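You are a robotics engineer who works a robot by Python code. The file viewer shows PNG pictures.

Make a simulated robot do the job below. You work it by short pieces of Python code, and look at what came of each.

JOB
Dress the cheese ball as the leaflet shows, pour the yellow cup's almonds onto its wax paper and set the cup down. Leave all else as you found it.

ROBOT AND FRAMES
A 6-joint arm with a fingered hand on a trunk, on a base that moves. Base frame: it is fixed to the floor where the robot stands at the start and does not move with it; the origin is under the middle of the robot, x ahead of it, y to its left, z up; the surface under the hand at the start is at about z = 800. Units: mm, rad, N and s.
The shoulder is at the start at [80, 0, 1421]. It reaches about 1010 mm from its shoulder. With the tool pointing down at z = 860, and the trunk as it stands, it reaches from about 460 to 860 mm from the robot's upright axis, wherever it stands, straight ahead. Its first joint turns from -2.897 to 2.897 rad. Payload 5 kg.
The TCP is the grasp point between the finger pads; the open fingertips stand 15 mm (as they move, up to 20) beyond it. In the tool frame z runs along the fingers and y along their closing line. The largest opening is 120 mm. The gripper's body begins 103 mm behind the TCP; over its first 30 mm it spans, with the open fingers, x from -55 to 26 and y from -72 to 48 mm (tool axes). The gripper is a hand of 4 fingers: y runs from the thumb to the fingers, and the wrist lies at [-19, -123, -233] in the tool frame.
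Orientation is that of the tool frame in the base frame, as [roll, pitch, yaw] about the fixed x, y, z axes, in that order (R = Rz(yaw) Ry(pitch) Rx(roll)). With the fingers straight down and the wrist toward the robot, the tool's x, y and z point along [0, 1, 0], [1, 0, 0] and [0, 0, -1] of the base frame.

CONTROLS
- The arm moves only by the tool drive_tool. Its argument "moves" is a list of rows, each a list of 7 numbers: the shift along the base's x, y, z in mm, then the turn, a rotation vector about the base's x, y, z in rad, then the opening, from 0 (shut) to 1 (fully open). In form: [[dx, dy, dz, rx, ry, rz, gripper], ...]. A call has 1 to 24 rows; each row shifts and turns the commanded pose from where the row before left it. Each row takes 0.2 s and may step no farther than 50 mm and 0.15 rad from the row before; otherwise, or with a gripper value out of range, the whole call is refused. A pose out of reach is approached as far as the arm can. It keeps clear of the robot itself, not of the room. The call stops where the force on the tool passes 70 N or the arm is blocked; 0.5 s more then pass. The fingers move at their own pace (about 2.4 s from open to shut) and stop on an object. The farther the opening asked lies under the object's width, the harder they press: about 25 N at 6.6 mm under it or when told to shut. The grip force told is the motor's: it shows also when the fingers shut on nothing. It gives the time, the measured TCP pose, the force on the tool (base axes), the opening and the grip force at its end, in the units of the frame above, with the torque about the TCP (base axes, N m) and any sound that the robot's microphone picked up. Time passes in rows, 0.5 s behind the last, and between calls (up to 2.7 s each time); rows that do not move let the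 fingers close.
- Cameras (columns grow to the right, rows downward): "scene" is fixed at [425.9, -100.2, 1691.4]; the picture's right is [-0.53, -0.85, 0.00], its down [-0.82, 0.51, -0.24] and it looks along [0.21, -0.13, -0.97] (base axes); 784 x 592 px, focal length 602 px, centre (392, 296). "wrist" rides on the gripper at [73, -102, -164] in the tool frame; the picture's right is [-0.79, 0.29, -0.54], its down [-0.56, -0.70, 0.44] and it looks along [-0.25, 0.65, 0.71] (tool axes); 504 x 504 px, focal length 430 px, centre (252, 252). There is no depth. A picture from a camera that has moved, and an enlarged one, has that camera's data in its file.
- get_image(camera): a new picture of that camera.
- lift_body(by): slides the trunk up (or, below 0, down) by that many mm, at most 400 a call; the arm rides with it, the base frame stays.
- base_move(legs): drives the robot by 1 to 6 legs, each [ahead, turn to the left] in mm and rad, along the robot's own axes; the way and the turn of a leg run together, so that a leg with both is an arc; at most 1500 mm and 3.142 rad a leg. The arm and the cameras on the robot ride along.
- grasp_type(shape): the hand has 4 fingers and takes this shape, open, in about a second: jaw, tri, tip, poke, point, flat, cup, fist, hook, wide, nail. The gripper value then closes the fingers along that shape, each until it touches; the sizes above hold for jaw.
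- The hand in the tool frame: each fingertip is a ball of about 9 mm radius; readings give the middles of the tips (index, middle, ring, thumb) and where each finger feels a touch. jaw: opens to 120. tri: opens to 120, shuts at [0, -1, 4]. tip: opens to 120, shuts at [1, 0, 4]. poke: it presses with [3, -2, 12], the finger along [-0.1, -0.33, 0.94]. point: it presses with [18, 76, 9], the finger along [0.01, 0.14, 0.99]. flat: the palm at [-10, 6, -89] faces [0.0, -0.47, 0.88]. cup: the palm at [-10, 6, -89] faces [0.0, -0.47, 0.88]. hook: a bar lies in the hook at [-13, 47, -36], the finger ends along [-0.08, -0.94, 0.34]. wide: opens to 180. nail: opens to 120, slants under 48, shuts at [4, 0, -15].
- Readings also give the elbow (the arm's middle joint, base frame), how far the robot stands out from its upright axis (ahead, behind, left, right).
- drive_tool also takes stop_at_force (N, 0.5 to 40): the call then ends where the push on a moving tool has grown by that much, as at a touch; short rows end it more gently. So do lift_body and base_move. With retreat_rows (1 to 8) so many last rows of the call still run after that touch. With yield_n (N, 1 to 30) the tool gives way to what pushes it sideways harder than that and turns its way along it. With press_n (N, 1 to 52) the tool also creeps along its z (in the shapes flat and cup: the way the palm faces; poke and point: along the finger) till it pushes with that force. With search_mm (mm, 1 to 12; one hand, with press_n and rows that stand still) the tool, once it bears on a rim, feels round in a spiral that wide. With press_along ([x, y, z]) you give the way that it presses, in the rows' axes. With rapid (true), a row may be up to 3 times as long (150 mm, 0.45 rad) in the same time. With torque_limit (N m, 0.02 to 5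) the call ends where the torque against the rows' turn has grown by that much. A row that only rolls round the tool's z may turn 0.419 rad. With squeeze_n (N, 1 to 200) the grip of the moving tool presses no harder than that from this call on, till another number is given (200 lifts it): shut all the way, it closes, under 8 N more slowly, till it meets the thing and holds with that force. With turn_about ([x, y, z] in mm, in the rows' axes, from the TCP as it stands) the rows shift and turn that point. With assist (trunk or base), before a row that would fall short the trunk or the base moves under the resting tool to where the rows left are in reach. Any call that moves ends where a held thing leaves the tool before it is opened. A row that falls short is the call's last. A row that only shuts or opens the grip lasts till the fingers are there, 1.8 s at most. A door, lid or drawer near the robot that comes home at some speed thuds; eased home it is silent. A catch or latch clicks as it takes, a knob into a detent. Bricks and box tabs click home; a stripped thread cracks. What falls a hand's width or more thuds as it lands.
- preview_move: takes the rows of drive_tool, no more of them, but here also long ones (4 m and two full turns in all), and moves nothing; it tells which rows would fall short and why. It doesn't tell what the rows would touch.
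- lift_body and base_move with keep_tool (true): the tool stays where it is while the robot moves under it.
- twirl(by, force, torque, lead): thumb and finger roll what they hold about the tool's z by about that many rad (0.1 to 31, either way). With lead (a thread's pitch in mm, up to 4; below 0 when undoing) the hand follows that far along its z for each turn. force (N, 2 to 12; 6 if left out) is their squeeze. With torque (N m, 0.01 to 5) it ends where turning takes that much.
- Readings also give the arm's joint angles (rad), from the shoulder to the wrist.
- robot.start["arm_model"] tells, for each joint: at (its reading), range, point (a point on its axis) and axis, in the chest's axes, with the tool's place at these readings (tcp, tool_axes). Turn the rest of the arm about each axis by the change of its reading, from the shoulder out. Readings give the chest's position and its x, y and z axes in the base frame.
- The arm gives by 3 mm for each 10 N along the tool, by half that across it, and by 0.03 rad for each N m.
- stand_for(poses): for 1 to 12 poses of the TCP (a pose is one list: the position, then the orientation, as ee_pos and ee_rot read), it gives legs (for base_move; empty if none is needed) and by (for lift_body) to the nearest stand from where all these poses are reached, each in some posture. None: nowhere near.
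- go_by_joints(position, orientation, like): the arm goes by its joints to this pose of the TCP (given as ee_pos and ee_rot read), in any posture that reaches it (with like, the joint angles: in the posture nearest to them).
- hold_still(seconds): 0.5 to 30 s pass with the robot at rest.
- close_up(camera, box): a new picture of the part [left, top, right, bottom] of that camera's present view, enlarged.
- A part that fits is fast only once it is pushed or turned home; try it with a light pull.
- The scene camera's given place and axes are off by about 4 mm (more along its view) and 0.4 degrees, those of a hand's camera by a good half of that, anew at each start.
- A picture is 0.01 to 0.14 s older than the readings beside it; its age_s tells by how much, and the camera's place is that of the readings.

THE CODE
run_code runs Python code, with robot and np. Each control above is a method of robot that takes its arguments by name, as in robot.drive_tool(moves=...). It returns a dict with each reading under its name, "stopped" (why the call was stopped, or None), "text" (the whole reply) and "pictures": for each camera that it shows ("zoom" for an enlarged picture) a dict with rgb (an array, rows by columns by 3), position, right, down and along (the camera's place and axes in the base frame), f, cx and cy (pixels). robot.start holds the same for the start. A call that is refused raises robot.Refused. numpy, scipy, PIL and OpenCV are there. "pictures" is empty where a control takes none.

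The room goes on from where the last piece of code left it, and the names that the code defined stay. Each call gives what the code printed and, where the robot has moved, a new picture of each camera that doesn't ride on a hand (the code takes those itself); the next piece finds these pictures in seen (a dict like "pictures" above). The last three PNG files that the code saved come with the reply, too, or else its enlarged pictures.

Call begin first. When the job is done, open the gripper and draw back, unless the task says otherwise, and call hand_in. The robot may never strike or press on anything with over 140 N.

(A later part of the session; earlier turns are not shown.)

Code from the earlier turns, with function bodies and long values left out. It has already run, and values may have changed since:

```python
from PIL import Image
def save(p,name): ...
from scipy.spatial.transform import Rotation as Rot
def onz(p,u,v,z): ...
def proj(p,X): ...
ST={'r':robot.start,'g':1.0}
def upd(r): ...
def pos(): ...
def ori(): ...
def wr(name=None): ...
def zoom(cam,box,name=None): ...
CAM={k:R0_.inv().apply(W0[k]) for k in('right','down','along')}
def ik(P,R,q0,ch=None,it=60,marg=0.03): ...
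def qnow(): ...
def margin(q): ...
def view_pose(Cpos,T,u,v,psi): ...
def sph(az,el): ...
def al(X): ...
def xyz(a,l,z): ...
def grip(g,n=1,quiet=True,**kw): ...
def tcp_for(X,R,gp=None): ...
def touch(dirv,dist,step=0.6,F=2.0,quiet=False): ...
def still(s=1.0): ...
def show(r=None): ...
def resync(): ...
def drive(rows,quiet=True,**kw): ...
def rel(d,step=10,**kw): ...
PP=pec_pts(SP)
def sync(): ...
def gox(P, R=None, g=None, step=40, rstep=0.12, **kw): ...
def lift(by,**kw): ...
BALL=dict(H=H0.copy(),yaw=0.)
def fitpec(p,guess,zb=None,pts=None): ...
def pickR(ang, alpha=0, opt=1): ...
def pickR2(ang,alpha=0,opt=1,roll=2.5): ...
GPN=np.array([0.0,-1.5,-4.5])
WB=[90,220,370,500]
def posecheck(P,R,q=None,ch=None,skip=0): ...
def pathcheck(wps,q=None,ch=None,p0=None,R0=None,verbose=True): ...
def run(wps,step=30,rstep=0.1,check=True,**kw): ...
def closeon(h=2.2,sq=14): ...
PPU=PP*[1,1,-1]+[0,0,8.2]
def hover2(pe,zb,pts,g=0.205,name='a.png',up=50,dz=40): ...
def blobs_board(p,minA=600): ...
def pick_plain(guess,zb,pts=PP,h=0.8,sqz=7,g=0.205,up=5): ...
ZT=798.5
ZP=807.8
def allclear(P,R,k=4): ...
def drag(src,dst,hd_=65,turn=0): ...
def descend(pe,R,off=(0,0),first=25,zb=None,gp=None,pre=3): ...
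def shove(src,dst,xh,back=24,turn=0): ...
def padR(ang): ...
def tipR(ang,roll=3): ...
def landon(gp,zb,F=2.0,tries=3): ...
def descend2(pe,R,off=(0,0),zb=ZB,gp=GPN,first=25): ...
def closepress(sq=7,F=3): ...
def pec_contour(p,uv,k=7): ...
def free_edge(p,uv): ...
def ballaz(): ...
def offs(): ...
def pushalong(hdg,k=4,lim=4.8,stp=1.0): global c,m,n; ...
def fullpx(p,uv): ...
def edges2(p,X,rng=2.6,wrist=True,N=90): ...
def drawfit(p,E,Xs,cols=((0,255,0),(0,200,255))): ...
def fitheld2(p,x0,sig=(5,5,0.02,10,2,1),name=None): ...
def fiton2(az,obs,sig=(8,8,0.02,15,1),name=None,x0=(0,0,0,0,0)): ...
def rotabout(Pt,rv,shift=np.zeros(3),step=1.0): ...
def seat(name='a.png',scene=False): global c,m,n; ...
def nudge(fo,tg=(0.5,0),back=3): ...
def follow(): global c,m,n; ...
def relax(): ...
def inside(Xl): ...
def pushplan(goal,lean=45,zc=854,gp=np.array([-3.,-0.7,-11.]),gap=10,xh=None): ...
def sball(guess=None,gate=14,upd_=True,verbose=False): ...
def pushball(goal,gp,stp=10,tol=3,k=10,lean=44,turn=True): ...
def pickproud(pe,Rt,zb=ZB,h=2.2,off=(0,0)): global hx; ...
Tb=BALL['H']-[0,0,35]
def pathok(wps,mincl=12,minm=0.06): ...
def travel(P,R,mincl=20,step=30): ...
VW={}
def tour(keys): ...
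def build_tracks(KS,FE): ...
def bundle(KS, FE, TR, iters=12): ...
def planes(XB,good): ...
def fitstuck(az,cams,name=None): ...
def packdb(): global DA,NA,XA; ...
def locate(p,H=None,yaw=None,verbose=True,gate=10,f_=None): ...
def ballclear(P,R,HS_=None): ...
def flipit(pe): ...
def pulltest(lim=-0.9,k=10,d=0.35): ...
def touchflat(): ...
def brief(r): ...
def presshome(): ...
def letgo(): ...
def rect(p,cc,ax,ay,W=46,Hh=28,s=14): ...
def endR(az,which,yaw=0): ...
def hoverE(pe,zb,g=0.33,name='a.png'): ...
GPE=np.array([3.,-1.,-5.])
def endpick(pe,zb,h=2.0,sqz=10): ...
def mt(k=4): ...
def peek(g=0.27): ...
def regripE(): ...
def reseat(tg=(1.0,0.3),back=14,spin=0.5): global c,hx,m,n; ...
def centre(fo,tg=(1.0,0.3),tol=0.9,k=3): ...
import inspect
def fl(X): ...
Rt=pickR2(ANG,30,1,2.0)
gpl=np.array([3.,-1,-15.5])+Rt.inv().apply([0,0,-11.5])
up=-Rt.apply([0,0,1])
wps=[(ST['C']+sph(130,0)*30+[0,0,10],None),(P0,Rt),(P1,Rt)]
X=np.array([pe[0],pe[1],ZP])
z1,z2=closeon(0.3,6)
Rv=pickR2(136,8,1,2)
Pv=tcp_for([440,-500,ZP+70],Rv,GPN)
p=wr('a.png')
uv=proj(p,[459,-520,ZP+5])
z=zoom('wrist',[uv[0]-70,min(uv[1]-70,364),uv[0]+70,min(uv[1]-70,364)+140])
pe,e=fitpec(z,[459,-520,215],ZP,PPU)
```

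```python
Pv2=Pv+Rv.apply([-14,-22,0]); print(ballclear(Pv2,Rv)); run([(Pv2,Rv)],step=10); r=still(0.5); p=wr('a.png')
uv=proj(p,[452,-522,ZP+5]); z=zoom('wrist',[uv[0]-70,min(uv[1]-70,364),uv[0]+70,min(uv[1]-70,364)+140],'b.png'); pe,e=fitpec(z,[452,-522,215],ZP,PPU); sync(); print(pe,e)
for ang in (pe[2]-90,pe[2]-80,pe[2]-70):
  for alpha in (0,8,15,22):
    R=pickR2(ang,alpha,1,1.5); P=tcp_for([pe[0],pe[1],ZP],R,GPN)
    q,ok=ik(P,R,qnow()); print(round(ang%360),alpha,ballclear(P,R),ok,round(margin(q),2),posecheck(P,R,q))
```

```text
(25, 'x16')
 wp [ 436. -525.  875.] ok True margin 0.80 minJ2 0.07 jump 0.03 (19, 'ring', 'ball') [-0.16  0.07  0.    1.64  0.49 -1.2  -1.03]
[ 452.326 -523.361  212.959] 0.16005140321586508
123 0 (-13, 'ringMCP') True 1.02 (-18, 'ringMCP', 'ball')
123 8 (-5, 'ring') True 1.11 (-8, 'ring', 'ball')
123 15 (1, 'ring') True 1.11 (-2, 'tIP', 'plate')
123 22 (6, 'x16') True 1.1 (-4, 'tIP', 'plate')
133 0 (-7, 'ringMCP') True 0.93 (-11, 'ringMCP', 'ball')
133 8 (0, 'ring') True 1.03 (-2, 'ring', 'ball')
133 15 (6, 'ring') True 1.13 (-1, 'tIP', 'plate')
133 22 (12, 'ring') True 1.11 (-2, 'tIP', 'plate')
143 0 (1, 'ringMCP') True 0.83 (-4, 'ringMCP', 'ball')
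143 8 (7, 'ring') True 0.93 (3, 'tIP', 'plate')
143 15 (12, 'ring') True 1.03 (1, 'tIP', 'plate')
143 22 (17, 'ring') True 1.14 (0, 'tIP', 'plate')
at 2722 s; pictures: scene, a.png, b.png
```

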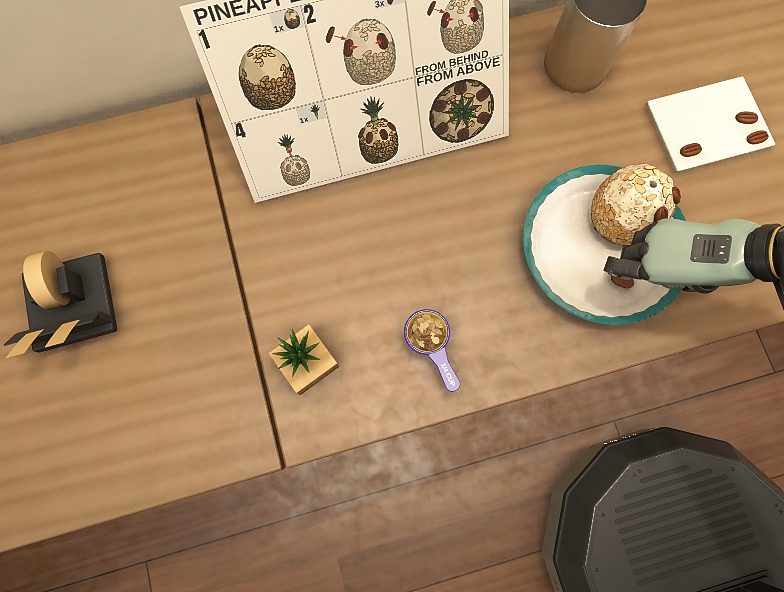

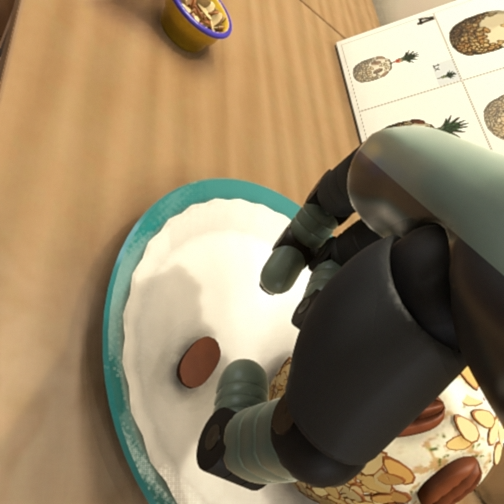

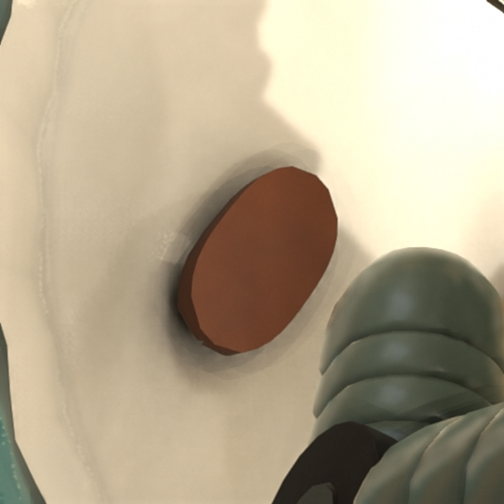

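```python
for ang in (160,168,176,184):
  for alpha in (0,6,12):
    R=pickR2(ang,alpha,1,1.5); P=tcp_for([pe[0],pe[1],ZP],R,GPE)
    q,ok=ik(P,R,qnow()); print(round(ang%360),alpha,ballclear(P,R),ok,round(margin(q),2),posecheck(P,R,q),q[1].round(2))
```

```text
160 0 (-2, 'palm') True 0.69 (-9, 'palm', 'ball') 0.36
160 6 (10, 'palm') True 0.74 (3, 'palm', 'ball') 0.28
160 12 (18, 'ring') True 0.81 (6, 'tIP', 'plate') 0.22
168 0 (-2, 'palm') True 0.63 (-10, 'palm', 'ball') 0.42
168 6 (9, 'palm') True 0.67 (1, 'palm', 'ball') 0.34
168 12 (20, 'palm') True 0.73 (6, 'tIP', 'plate') 0.27
176 0 (-3, 'palm') True 0.58 (-10, 'palm', 'ball') 0.48
176 6 (7, 'tbase') True 0.61 (0, 'palm', 'ball') 0.4
176 12 (16, 'tbase') True 0.66 (6, 'tIP', 'plate') 0.32
184 0 (-8, 'tbase') True 0.55 (-16, 'tbase', 'pec163') 0.55
184 6 (1, 'tbase') True 0.56 (-6, 'tbase', 'pec163') 0.46
184 12 (9, 'tbase') True 0.59 (3, 'tbase', 'pec163') 0.38
at 2722 s; pictures: none, as the robot has not moved
```

```python
Rt=pickR2(168,12,1,2.0); gpl=np.array([3.,-1,-15.5])+Rt.inv().apply([0,0,-10.7]); X=np.array([pe[0],pe[1],ZP]); up=-Rt.apply([0,0,1])
grip(0.29)
P1=tcp_for(X+up*45,Rt,gpl); Pm=tcp_for(X+up*60+sph(143,0)*12,Rt,gpl)
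run([(Pm,Rt),(P1,Rt)],step=10,rstep=0.07); r=still(0.5)
r=gox(tcp_for(X+up*14,Rt,gpl),Rt,step=6); r=still(0.5); show()
r=gox(tcp_for(X+[0,0,4],Rt,gpl),Rt,step=1.5,stop_at_force=4); r=still(0.5); show()
tz=landon(gpl,ZP-1.5); print(ballclear(pos(),ori()))
z0=zoom('wrist',[170,250,330,410])
assert tz<ZP+2.5
z1,z2=closeon(0.3,6); Image.fromarray(np.hstack([z0['rgb'],z1['rgb'],z2['rgb']])).save('a.png')
```

```text
wp [ 436. -515.  863.] ok True margin 0.58 minJ2 0.09 jump 0.11 (22, 'ring', 'ball') [-0.12  0.19  0.    1.45  0.68 -1.43 -1.63]
 wp [ 449. -523.  848.] ok True margin 0.61 minJ2 0.23 jump 0.10 (27, 'ring', 'ball') [-0.1   0.23  0.    1.35  0.69 -1.39 -1.67]
[455.7, -524.0, 818.2] F [-0.01, 0.11, 0.05] op 35.6 gf 0.0 (array([  2.8,  26.9, -15.2]), array([  3.5, -27.3, -16.6])) touch None None
[458.7, -523.2, 809.6] F [0.16, -0.06, 0.16] op 35.6 gf 0.0 (array([  2.8,  26.9, -15.2]), array([  3.5, -27.3, -16.6])) touch None None
[456.2, -521.9, 804.0] F [0.04, -0.19, 0.85] op 35.2 gf 0.1 (array([  3.4,  26.2, -15.2]), array([  3.5, -27.3, -16.6])) touch [[7.8, 22.2, -5.5], None, None, None] None
tool point z 807.7742405996449
(20, 'palm')
[456.1, -522.4, 803.2] F [-0.39, 0.27, 1.78] op 15.5 gf 3.0 (array([  5.6,  15.5, -15.5]), array([  2.7, -18.2, -16.6])) touch [[5.8, 8.9, -13.8], None, None, [6.9, -11.6, -15.3]] None
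[456.1, -522.4, 803.2] F [-0.36, 0.36, 1.89] op 15.5 gf 3.3 (array([  5.6,  15.5, -15.5]), array([  2.7, -18.2, -16.6])) touch [[5.1, 7.9, -14.0], None, None, [6.8, -11.7, -15.3]] None
[459.7, -521.9, 812.1] F [0.0, 0.06, 0.08] op 10.3 gf 3.1 (array([  5.3,  11.9, -15.6]), array([  3.9, -18.5, -16.2])) touch [[5.7, 5.5, -13.3], None, None, [9.3, -12.4, -7.2]] None
at 2742 s; pictures: scene, a.png
```

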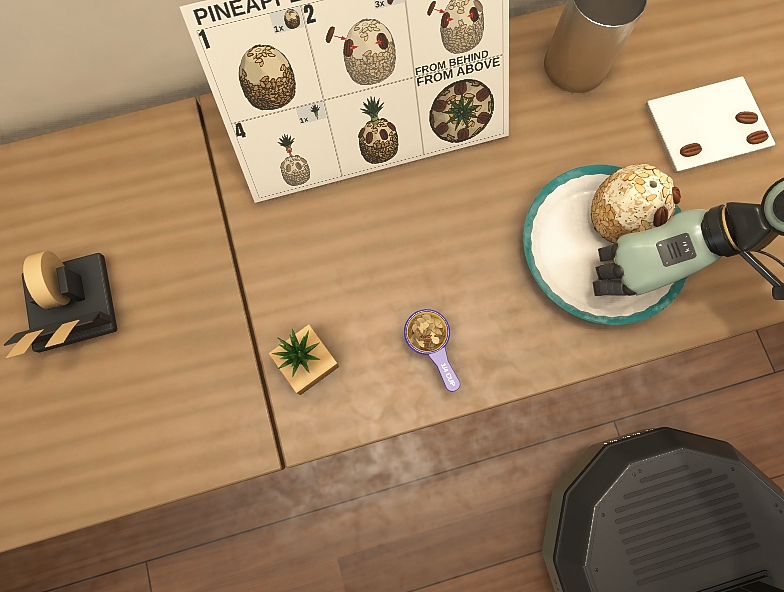

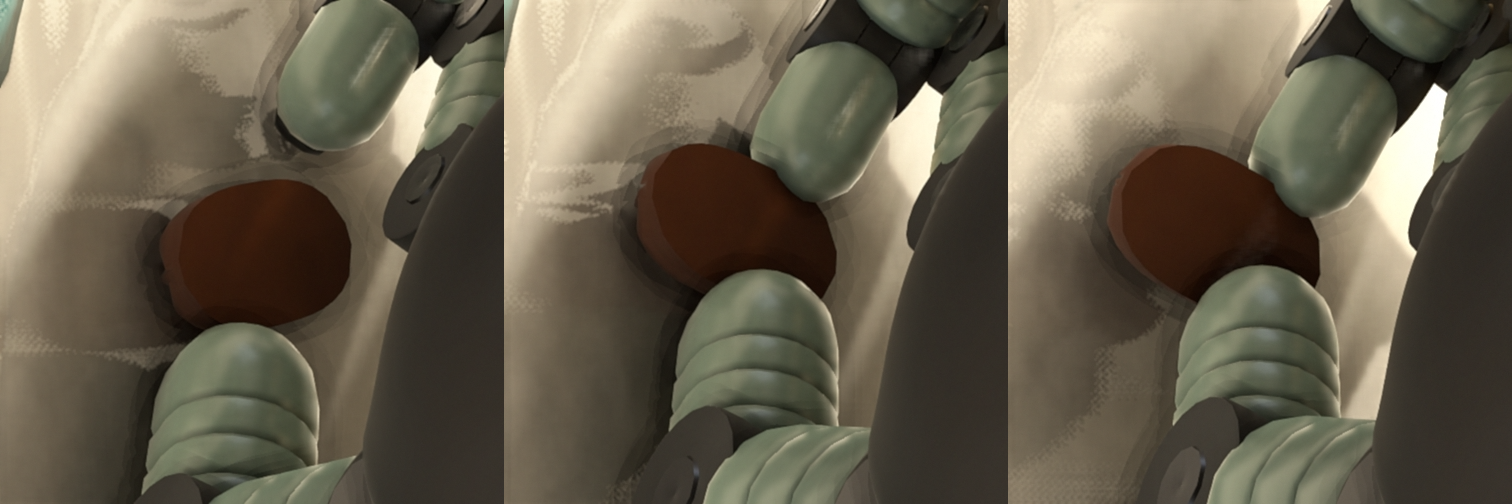

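```python
r=touch([0,0,-1],11,step=0.6,F=1.8,quiet=True); r=still(0.5); show()
r=drive([[0,0,0,0,0,0,0.2]]*4); r=rel([0,0,3],step=1.5); r=still(0.5); z0=zoom('wrist',[170,250,330,410])
pe2,e=fitpec(z0,[452,-522,168],ZP,PPU); print(pe2,e)
Rt=pickR2(170,8,1,2.0); gpl=np.array([3.,-1.5,-15.5])+Rt.inv().apply([0,0,-10.5]); print(pos()+ori().apply(gpl),ballclear(tcp_for([pe2[0],pe2[1],ZP],Rt,gpl),Rt))
save(z0,'a.png')
```

```text
[457.7, -522.3, 807.9] F [-0.55, -0.23, 0.48] op 10.2 gf 2.8 (array([  5.1,  13.3, -15.2]), array([  3.9, -18.5, -16.2])) touch [[6.1, 6.4, -13.8], None, None, [8.0, -11.7, -6.3]] None
[ 444.921 -517.877  180.577] 0.2718638588460785
[ 452.57  -523.666  815.386] (19, 'palm')
at 2749 s; pictures: scene, a.png
```

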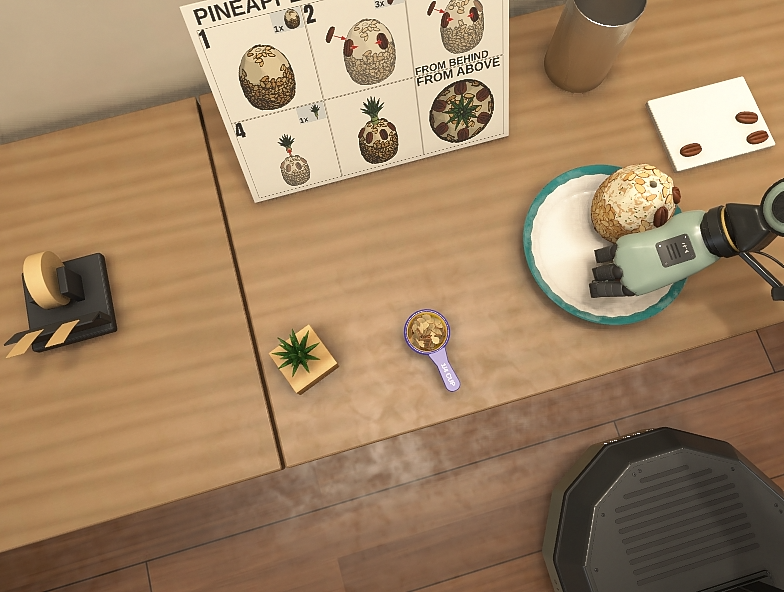

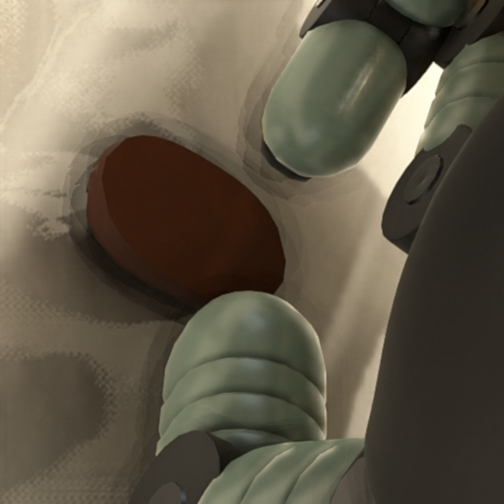

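```python
r=rel([0,0,6],step=2); grip(0.22)
Rt=pickR2(176,7,1,1.5); gpl=np.array([3.,-1.5,-15.5])+Rt.inv().apply([0,0,-10.5])
X=np.array([pe2[0],pe2[1],ZP]); print(ballclear(tcp_for(X,Rt,gpl),Rt),posecheck(tcp_for(X,Rt,gpl),Rt))
r=gox(tcp_for(X+[0,0,12],Rt,gpl),Rt,step=3,rstep=0.04); r=still(0.5); z0=zoom('wrist',[170,250,330,410])
r=gox(tcp_for(X+[0,0,4],Rt,gpl),Rt,step=1.2,stop_at_force=4); r=still(0.5); show()
tz=landon(gpl,ZP-1.5); z1=zoom('wrist',[170,250,330,410]); Image.fromarray(np.hstack([z0['rgb'],z1['rgb']])).save('a.png')
print(fitpec(z1,pe2,ZP,PPU),pos()+ori().apply(gpl))
```

```text
(15, 'tbase') (7, 'tIP', 'plate')
[451.4, -516.9, 808.5] F [-0.16, 0.18, 0.02] op 25.1 gf 0.0 (array([  3.9,  21.8, -13.6]), array([  2.6, -22.9, -16.5])) touch None None
[451.5, -515.1, 802.3] F [0.18, -0.02, 0.84] op 26.0 gf 0.0 (array([  3.9,  22. , -15.1]), array([  2.6, -22.9, -16.5])) touch None None
tool point z 806.7738284727199
(array([ 444.416, -515.991,  179.424]), np.float64(0.31480428127384324)) [ 446.515 -516.655  806.774]
at 2759 s; pictures: scene, a.png
```

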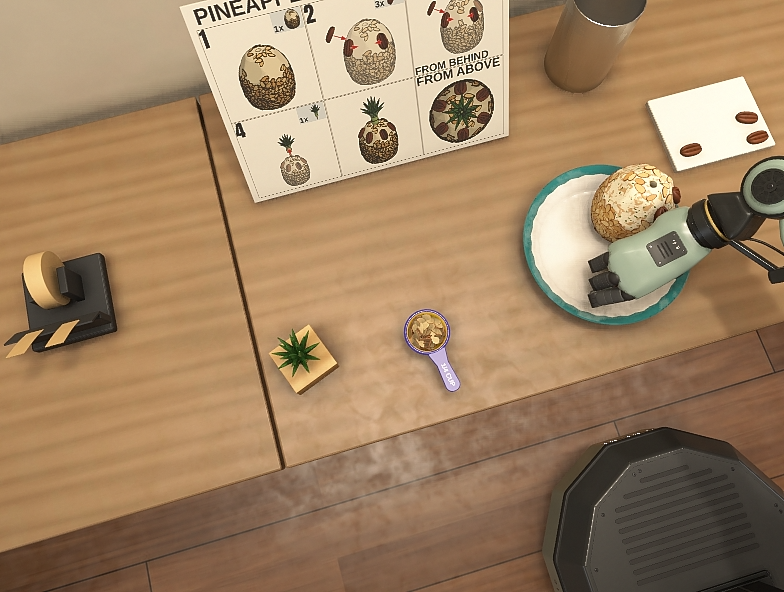

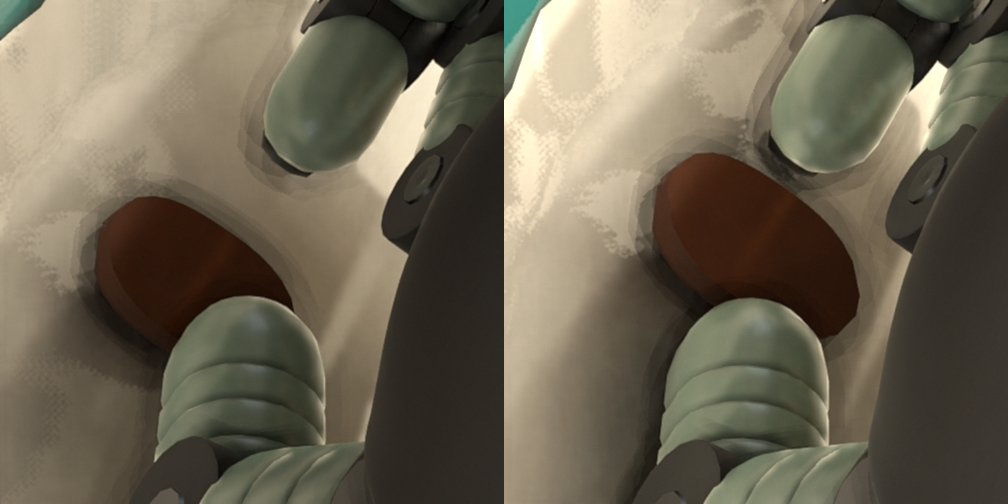

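```python
r=rel(sph(176,0)*1.5,step=1.5)
r=drive([[0,0,0,0,0,0,ST['g']]]*3,press_n=2.5,press_along=[0,0,-1]); show()
r=drive([[0,0,0,0,0,0,0]]*7,squeeze_n=6,press_n=2.5,press_along=[0,0,-1]); r=still(0.5); show(); z1=zoom('wrist',[170,250,330,410])
r=drive([[0,0,2.5,0,0,0,0.0]]*5); r=still(1); show(); z2=zoom('wrist',[170,250,330,410]); Image.fromarray(np.hstack([z1['rgb'],z2['rgb']])).save('a.png')
```

```text
[448.1, -515.4, 802.7] F [-0.01, -0.03, 1.79] op 26.7 gf 0.0 (array([  4.1,  22.8, -14.8]), array([  2.6, -22.9, -16.5])) touch [[7.4, 17.5, -6.1], None, None, [7.0, -20.6, -7.5]] None
[449.0, -516.4, 803.4] F [-0.28, 0.26, 2.91] op 14.2 gf 6.1 (array([  4.6,  13.8, -15. ]), array([  2.9, -18.7, -16.3])) touch [[5.5, 7.5, -12.2], None, None, [3.6, -11.5, -15.3]] None
[447.8, -515.3, 814.2] F [-0.09, -0.1, 0.05] op 13.6 gf 5.5 (array([  4.6,  13.8, -15. ]), array([  2.9, -18.7, -16.3])) touch [[4.1, 8.8, -14.1], None, None, [3.5, -11.4, -15.7]] None
at 2765 s; pictures: scene, a.png
```

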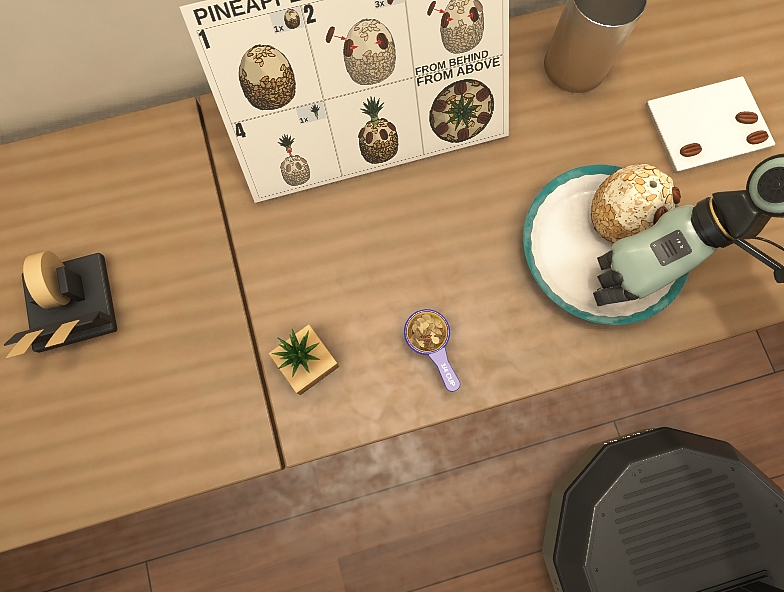

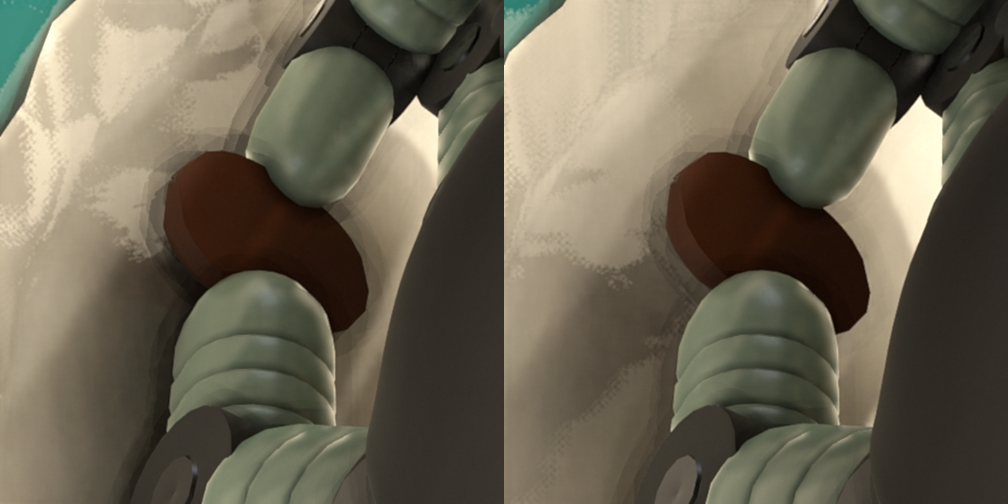

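```python
r=gox(ST['C']+[0,0,25]+sph(143,0)*3,step=5); r=gox(ST['C']+[0,0,35]+sph(143,0)*12,step=6); r=still(0.3); show()
R120=pickR(115,5,1); run([(xyz(585,-330,885),pickR(150,8,1)),(xyz(575,-345,885),R120)],step=10,rstep=0.06); show()
r=upd(robot.base_move(legs=[[-60,0]])); resync(); print(al(pos()),al(list(r['robot x, y, heading'][:2])+[0])); show()
lift(-100,keep_tool=True); show()
Rs=pickR2(74,7,1,1.5)
wps=[(xyz(520,-480,875),pickR(90,7,1)),(xyz(527,-770,860),Rs)]
print(pathcheck(wps))
```

```text
Traceback (most recent call last):
  File "code248", line 1, in <module>
    r=gox(ST['C']+[0,0,25]+sph(143,0)*3,step=5); r=gox(ST['C']+[0,0,35]+sph(143,0)*12,step=6); r=still(0.3); show()
                                                                                                 ~~~~~^^^^^
  File "code26", line 7, in still
    r=upd(robot.hold_still(seconds=s)); return r
          ~~~~~~~~~~~~~~~~^^^^^^^^^^^
Refused: 0.3 is not a number from 0.5 to 30
at 2768 s; pictures: scene
```

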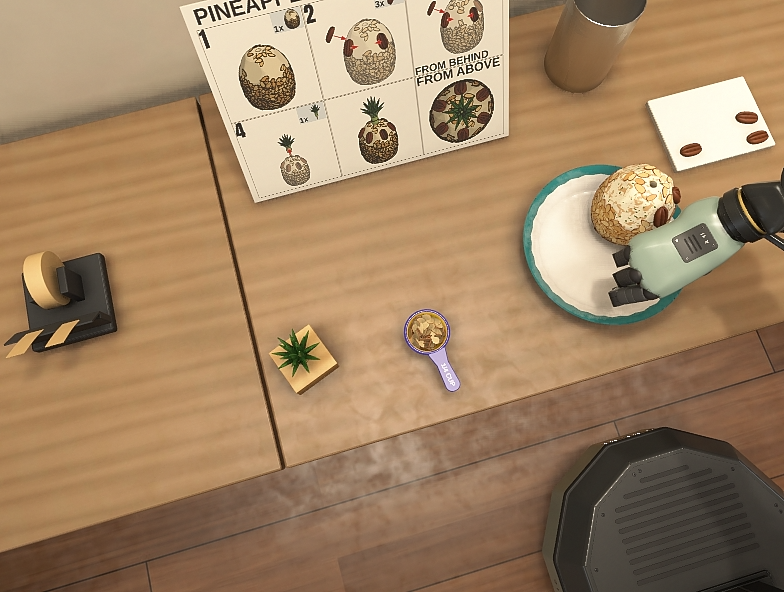

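```python
r=still(0.5); show()
R120=pickR(115,5,1); run([(xyz(570,-335,885),pickR(150,8,1)),(xyz(575,-325,885),R120)],step=10,rstep=0.06); show()
r=upd(robot.base_move(legs=[[-60,0]])); resync(); print(al(pos()),al(list(r['robot x, y, heading'][:2])+[0])); show()
lift(-100,keep_tool=True); show()
Rs=pickR2(74,7,1,1.5)
wps=[(xyz(515,-480,880),pickR(90,7,1)),(xyz(527,-770,860),Rs)]
print(pathcheck(wps))
```

```text
[437.4, -508.1, 874.1] F [-0.19, -0.25, -0.09] op 14.0 gf 6.9 (array([  4.6,  13.8, -15. ]), array([  2.9, -18.7, -16.3])) touch [[4.7, 7.9, -13.8], None, None, [4.5, -10.9, -15.2]] None
 wp [ 453. -482.  885.] ok True margin 0.48 minJ2 0.17 jump 0.11 (41, 'tIP', 'ball') [-0.24  0.17  0.    1.55  0.52 -1.31 -1.17]
 wp [ 461. -473.  885.] ok True margin 0.73 minJ2 0.10 jump 0.12 (39, 'ring', 'ball') [-0.37  0.1   0.    1.65  0.16 -1.11 -0.4 ]
[459.9, -474.8, 883.1] F [-0.6, -0.7, -0.3] op 14.0 gf 5.9 (array([  4.6,  13.8, -15. ]), array([  2.9, -18.7, -16.3])) touch [[4.9, 8.0, -13.5], None, None, [4.2, -11.6, -15.1]] None
[ 511.096 -327.621  884.1  ] [ -50.126 -561.123    0.   ]
[398.6, -457.9, 884.1] F [-0.5, 0.3, -0.1] op 14.0 gf 6.6 (array([  4.6,  13.8, -15. ]), array([  2.9, -18.7, -16.3])) touch [[5.0, 8.4, -14.6], None, None, [4.0, -11.0, -15.4]] None
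chest z 1400.0 None
[401.3, -456.7, 883.8] F [-0.7, -0.8, -1.0] op 13.2 gf 6.4 (array([  4.9,  13.6, -16.3]), array([  3.4, -20.3, -15.3])) touch [[3.0, 7.0, -13.1], None, None, [4.5, -12.1, -12.9]] None
 wp [ 360. -605.  880.] ok True margin 0.54 minJ2 0.02 jump 0.04 (52, 'iPIP', 'ball') [-0.14  0.02  0.    2.03 -0.01 -1.39 -0.18]
 wp [ 290. -887.  860.] ok True margin 0.54 minJ2 0.00 jump 0.06 (58, 'iDIP', 'plate') [ 0.51  0.12  0.    1.83  0.23 -1.31 -0.54]
True
at 2777 s; pictures: scene
```

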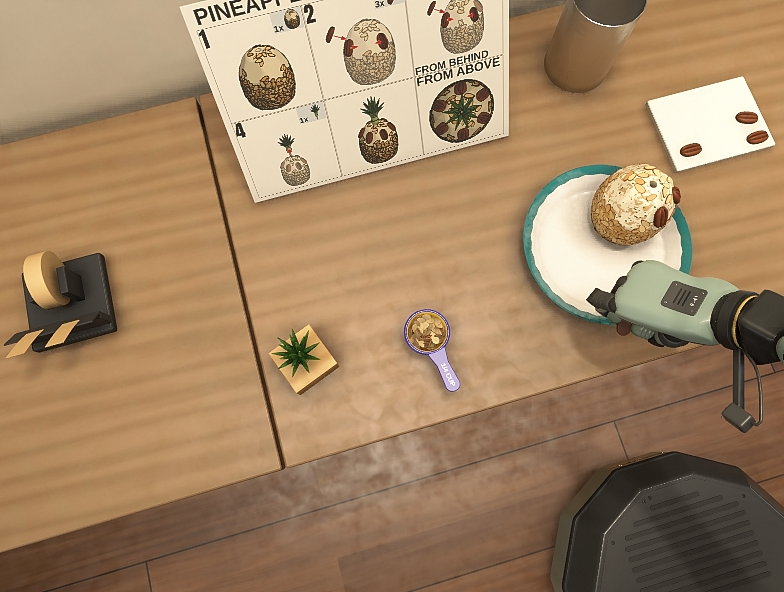

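```python
run([(xyz(525,-480,875),pickR(90,7,1)),(xyz(535,-560,850),Rs),(xyz(530,-770,830),Rs)],step=12,rstep=0.06); r=still(0.5); show()
gp_=np.array([3.,-1.5,-5.5])
r=gox(tcp_for(xyz(527,-770,ZT+8),Rs,gp_),Rs,step=4); r=touch([0,0,-1],14,step=0.6,F=1.8,quiet=True); r=still(0.5); show(); print((pos()+ori().apply(gp_)))
r=drive([[0,0,0,0,0,0,0.22]]*4); r=rel([0,0,14],step=4)
pe=hover2([*xyz(527,-770,0)[:2],74],ZT,PPU,up=3,g=0.22)
```

```text
wp [ 369. -608.  875.] ok True margin 0.58 minJ2 0.04 jump 0.04 (43, 'iPIP', 'pec163') [-0.14  0.04  0.    1.99 -0.01 -1.37 -0.19]
 wp [ 356. -688.  850.] ok True margin 0.59 minJ2 0.01 jump 0.04 (47, 'iDIP', 'plate') [-0.02  0.01  0.    1.93 -0.11 -1.27 -0.03]
 wp [ 293. -888.  830.] ok True margin 0.64 minJ2 0.01 jump 0.06 (42, 'tIP', 'table') [ 0.51  0.11  0.    1.75  0.24 -1.22 -0.56]
[293.0, -887.0, 832.0] F [0.28, -0.05, -0.41] op 13.4 gf 5.9 (array([  5.3,  13.6, -14.9]), array([  3. , -18.7, -17.6])) touch [[3.3, 6.4, -13.2], None, None, [4.2, -12.0, -13.9]] None
[288.7, -891.0, 793.8] F [-0.11, -0.02, 0.89] op 13.6 gf 6.1 (array([  5.3,  13.6, -14.9]), array([  3. , -18.7, -17.6])) touch [[3.9, 7.7, -13.3], None, None, [4.1, -10.7, -15.0]] None
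[ 288.115 -887.045  798.851]
 wp [ 277. -906.  837.] ok True margin 0.67 minJ2 0.14 jump 0.09 (36, 'iDIP', 'table') [ 0.61  0.17  0.    1.7   0.36 -1.33 -0.6 ]
 wp [ 277. -906.  834.] ok True margin 0.68 minJ2 0.17 jump 0.01 (47, 'iDIP', 'table') [ 0.61  0.17  0.    1.69  0.37 -1.33 -0.6 ]
pecan [ 292.031 -886.098   73.883] 0.37077531202497577
at 2798 s; pictures: scene, a.png
```

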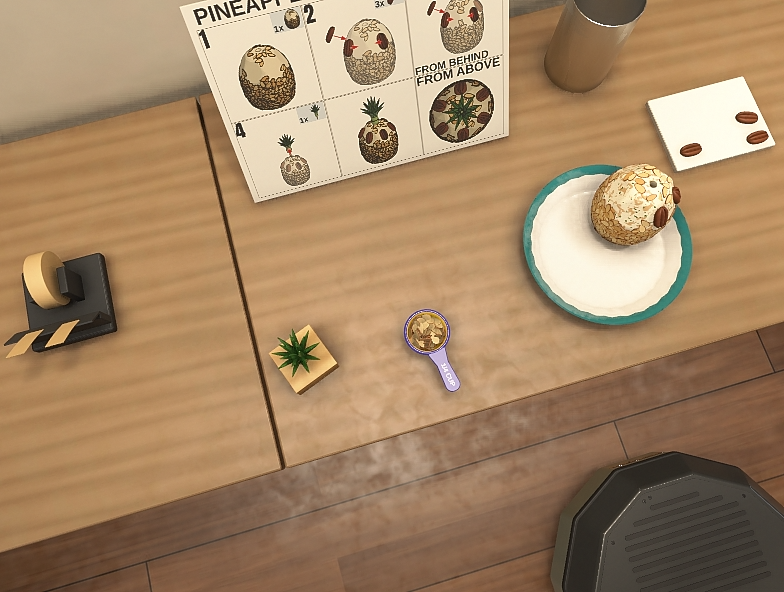

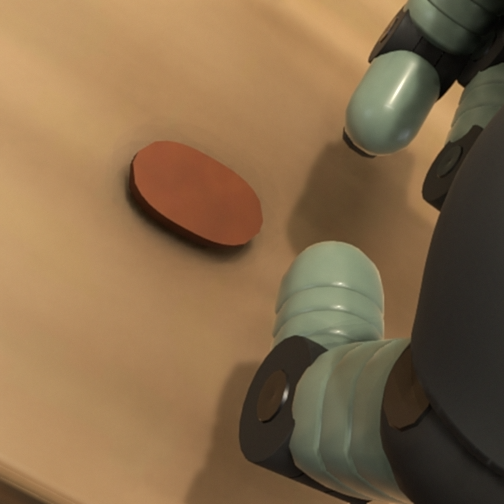

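```python
w=flipit(pe)
```

```text
[289.8, -890.3, 796.0] F [-0.03, 0.08, 0.35] op 26.1 gf 0.0 (array([  3.7,  23. , -14.3]), array([  2.5, -22.8, -15.7])) touch [None, None, None, [-2.2, -15.4, -6.0]] None
[289.6, -890.5, 792.8] F [0.14, -0.18, 1.33] op 26.8 gf 0.1 (array([  3.7,  23. , -14.3]), array([  2.9, -24.1, -17.1])) touch [None, None, None, [-1.5, -19.0, -7.5]] None
tool point z 798.5242412973492
[289.7, -890.5, 792.7] F [0.09, -0.2, 0.11] op 13.2 gf 7.1 (array([  4.5,  14.6, -14.7]), array([  2.8, -19.1, -17.1])) touch [[3.1, 8.1, -15.5], None, None, [3.6, -11.3, -14.9]] None
[289.6, -890.5, 793.0] F [0.06, -0.24, 1.03] op 12.9 gf 6.4 (array([  4.5,  14.6, -14.7]), array([  2.8, -19.1, -17.1])) touch [[4.1, 6.9, -14.4], None, None, [4.0, -11.9, -14.3]] None
[289.1, -892.2, 802.3] F [-0.02, 0.11, 0.19] op 12.5 gf 6.5 (array([  4.5,  14.6, -14.7]), array([  2.8, -19.6, -16.8])) touch [[3.8, 7.2, -15.4], None, None, [3.6, -11.9, -13.5]] None
 wp [ 290. -891.  850.] ok True margin 0.64 minJ2 0.18 jump 0.06 (40, 'tIP', 'table') [ 0.62  0.19  0.    1.7   0.45 -1.37 -0.55]
 wp [ 269. -909.  882.] ok True margin 0.64 minJ2 0.07 jump 0.09 (68, 'tIP', 'table') [ 0.42  0.07  0.    1.93 -0.06 -1.23 -0.57]
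 wp [ 274. -894.  884.] ok True margin 0.63 minJ2 -0.06 jump 0.15 (17, 'cam', 'table') [-0.02 -0.04  0.    1.51 -1.58 -0.93  0.13]
 wp [ 274. -894.  832.] ok True margin 1.06 minJ2 -0.03 jump 0.07 (10, 'cam', 'table') [-0.02 -0.    0.    1.31 -1.69 -0.95  0.33]
[273.0, -894.5, 831.6] F [-0.25, -0.05, -0.05] op 12.6 gf 5.3 (array([  5.2,  13.5, -13.9]), array([  2.8, -19.6, -16.8])) touch [[3.8, 7.2, -14.2], None, None, [3.1, -12.2, -13.1]] None
[272.7, -894.7, 823.3] F [0.26, -0.08, 1.03] op 12.6 gf 5.7 (array([  5.2,  13.5, -13.9]), array([  3.1, -19.3, -17.6])) touch [[4.5, 7.4, -14.3], None, None, [2.7, -10.6, -13.7]] None
[ 274.568 -882.948  799.1  ]
[275.7, -882.1, 819.3] F [-0.3, 0.9, 1.7] op 10.1 gf 3.9 (array([  5.3,  13.2, -14. ]), array([  2.6, -18. , -15.7])) touch [[4.9, 7.5, -11.6], None, None, [3.4, -11.6, -7.5]] None
 wp [ 275. -882.  879.] ok True margin 1.03 minJ2 -0.04 jump 0.09 (12, 'cam', 'table') [-0.05 -0.04  0.    1.5  -1.58 -0.97  0.14]
 wp [ 271. -897.  885.] ok True margin 0.54 minJ2 -0.06 jump 0.15 (26, 'cam', 'table') [ 0.6   0.18  0.    1.84  0.35 -1.47 -0.54]
at 2841 s; pictures: scene, a.png
```

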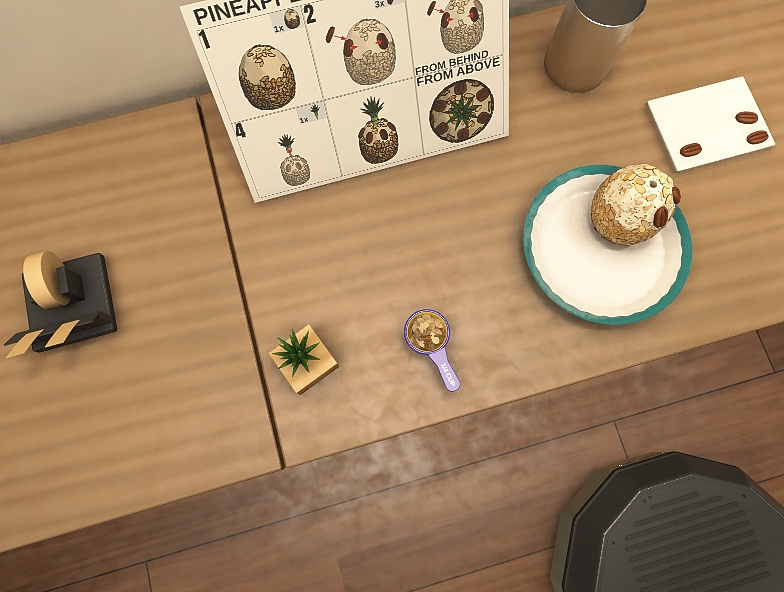

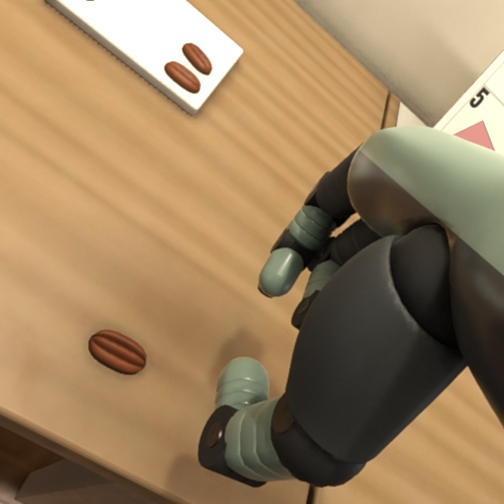

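```python
peF,e=fitpec(zoom('wrist',[60,290,180,410],'b.png'),[*onz(w,117,352,ZT+4)[:2],74],ZT,PP); print(peF,e)
T=onz(w,490,130,850); print(T,al(T))
Rr=Rot.from_euler('z',-40,degrees=True)*pickR(74)
Rr=Rot.from_rotvec(Rr.apply([1,0,0])*np.radians(15))*Rr
wps=[(ST['C']+[0,0,110],Rr)]; print(pathcheck(wps))
run(wps,step=20); r=still(0.5); p=wr(); Image.fromarray(p['rgb']).resize((1008,1008)).save('a.png')
```

```text
[ 280.101 -858.285   75.86 ] 0.19441716111946533
[  761.23  -1335.624   850.   ] [ 1105.498 -1068.288   850.   ]
 wp [ 271. -897.  995.] ok True margin 0.04 minJ2 0.20 jump 0.12 (110, 'iDIP', 'table') [ 0.45  0.41  0.    1.93 -0.1  -1.97  0.19]
True
 wp [ 271. -897.  995.] ok True margin 0.04 minJ2 0.20 jump 0.12 (110, 'iDIP', 'table') [ 0.45  0.41  0.    1.93 -0.1  -1.97  0.19]
at 2844 s; pictures: scene, b.png, a.png
```

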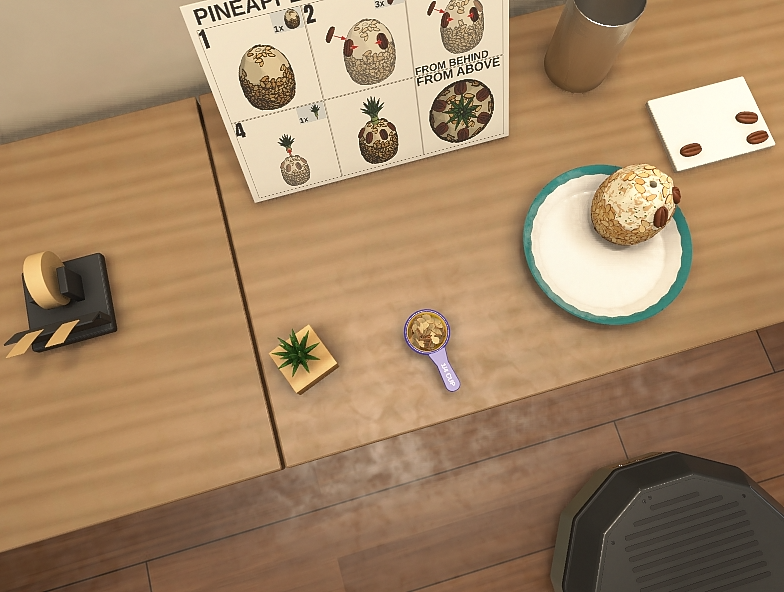

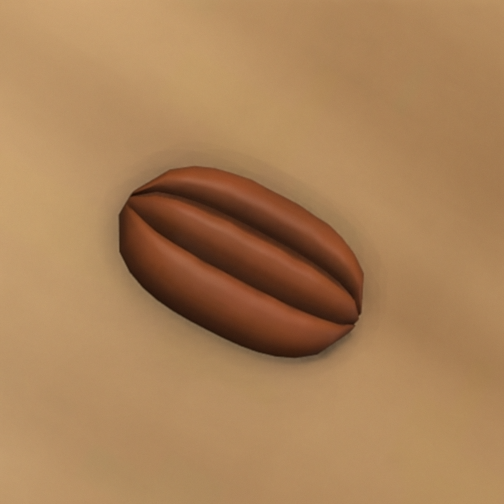

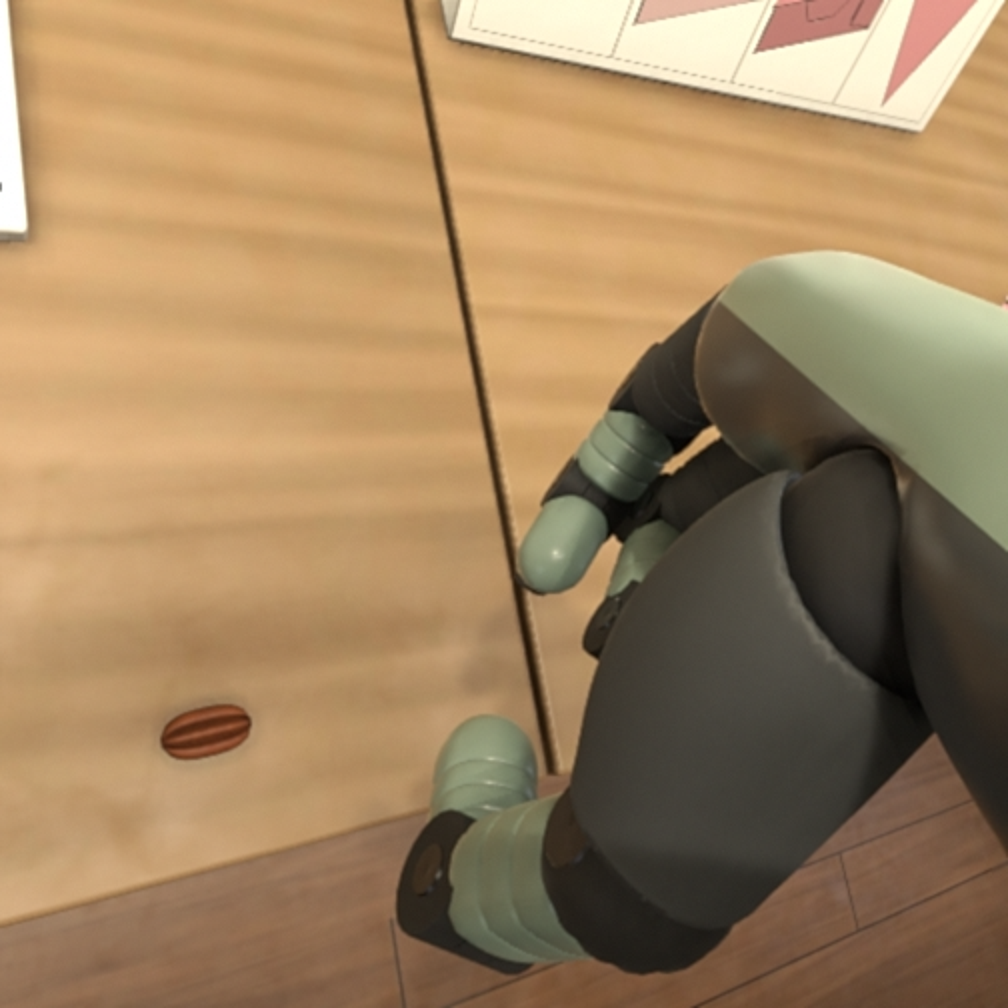

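```python
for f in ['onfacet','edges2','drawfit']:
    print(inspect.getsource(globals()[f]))
print(CAM, WB)
print(sball())
def findview(T,az,el,D,u=170,v=230,mincl=25):
    best=None
    for psi in np.radians(np.arange(-180,180,15)):
        P,R=view_pose(T+sph(az,el)*D,T,u,v,psi); q,ok=ik(P,R,qnow(),it=100)
        if not ok: continue
        cl=posecheck(P,R,q)[0]; mg=margin(q)
        if cl<mincl or mg<0.1 or q[1]<-0.15: continue
        sc=mg-0.2*np.abs(q-qnow()).max()
        if best is None or sc>best[0]: best=(sc,P,R,round(np.degrees(psi)),round(mg,2),cl)
    return best
Tb=BALL['H']-[0,0,28]
VW={}
for az,el in ((200,8),(200,60),(150,15),(255,15),(140,35),(260,40)):
    b=findview(Tb,az,el,290); VW[(az,el)]=b; print(az,el,b and (b[1].round(),b[3:]))
```

```text
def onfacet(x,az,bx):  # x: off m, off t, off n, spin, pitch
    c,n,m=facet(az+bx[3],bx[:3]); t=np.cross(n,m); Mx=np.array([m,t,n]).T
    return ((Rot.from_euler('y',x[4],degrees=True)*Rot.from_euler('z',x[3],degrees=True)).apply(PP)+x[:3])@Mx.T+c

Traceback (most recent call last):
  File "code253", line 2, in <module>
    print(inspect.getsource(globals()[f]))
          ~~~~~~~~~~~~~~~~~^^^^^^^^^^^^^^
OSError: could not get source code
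at 2844 s; pictures: none, as the robot has not moved
```

```python
print(CAM, WB)
print(sball())
def findview(T,az,el,D,u=170,v=230,mincl=25):
    best=None
    for psi in np.radians(np.arange(-180,180,15)):
        P,R=view_pose(T+sph(az,el)*D,T,u,v,psi); q,ok=ik(P,R,qnow(),it=100)
        if not ok: continue
        cl=posecheck(P,R,q)[0]; mg=margin(q)
        if cl<mincl or mg<0.1 or q[1]<-0.15: continue
        sc=mg-0.2*np.abs(q-qnow()).max()
        if best is None or sc>best[0]: best=(sc,P,R,round(np.degrees(psi)),round(mg,2),cl)
    return best
Tb=BALL['H']-[0,0,28]
VW={}
for az,el in ((200,8),(200,60),(150,15),(255,15),(140,35),(260,40)):
    b=findview(Tb,az,el,290); VW[(az,el)]=b; print(az,el,b and (b[1].round(),b[3:]))
```

```text
{'right': array([-0.79 ,  0.288, -0.541]), 'down': array([-0.56 , -0.7  ,  0.444]), 'along': array([-0.251,  0.654,  0.714]), 'position': array([  72.421, -101.052, -164.259])} [90, 220, 370, 500]
(array([ 531.7, -583.7,  934. ,    9.3]), np.int64(2181))
200 8 (array([ 458., -668.,  886.]), (15, 0.98, 45))
200 60 (array([ 435., -617.,  956.]), (75, 0.33, 49))
150 15 (array([ 466., -548.,  991.]), (-105, 0.86, 52))
255 15 (array([ 451., -651.,  948.]), (-180, 0.23, 37))
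140 35 (array([ 426., -574.,  945.]), (0, 0.59, 55))
260 40 (array([ 461., -664.,  944.]), (135, 0.27, 41))
at 2844 s; pictures: 2992_zoom.png
```

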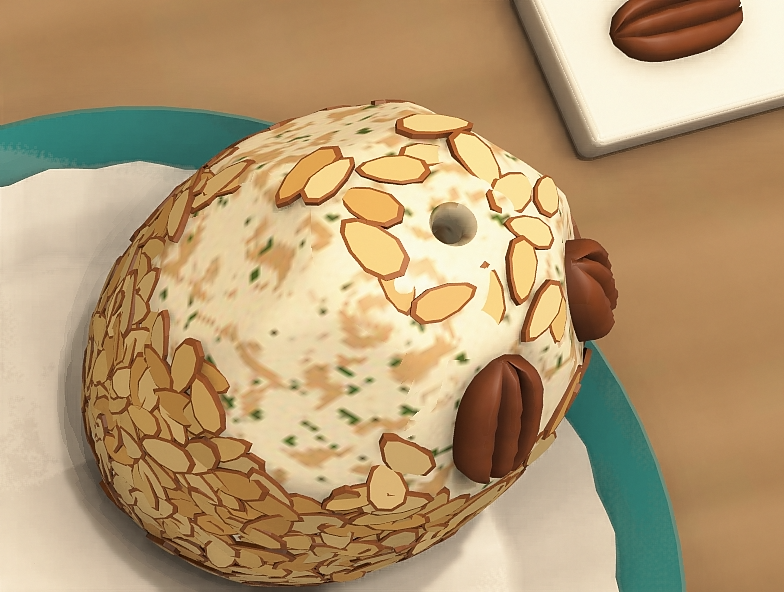

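```python
OBS=[]; ims=[]
for key in ((200,8),(140,35),(200,60)):
    b=findview(Tb,key[0],key[1],290)
    ok=travel(b[1],b[2]); print(key,ok)
    if not ok: continue
    r=still(0.8); p=wr(); uv=proj(p,Tb); z=zoom('wrist',[uv[0]-90,uv[1]-90,uv[0]+90,uv[1]+90]); x,ni=locate(z); OBS.append((z,x,False)); ims.append(z['rgb'])
Image.fromarray(np.hstack(ims)).save('a.png')
for az in (163.7,223.7):
    fiton2(az,OBS,sig=(8,8,5,15,5),name='b.png' if az<200 else 'c.png')
```

```text
(200, 8) True
locate [ 531.6 -585.2  934.1    9.1] inliers 788 of 1093 med 0.29
(140, 35) False
(200, 60) True
locate [ 531.9 -583.7  934.4    9.2] inliers 1966 of 2267 med 0.17
on flat m,t,n,spin,pitch [ 1.3 -0.  -0.3  1.2 -0.3  0.1] [90, 90] 0.08
on flat m,t,n,spin,pitch [0.5 0.8 0.2 1.8 0.5 0.1] [90, 90] 0.09
at 2851 s; pictures: scene, a.png, b.png, c.png
```

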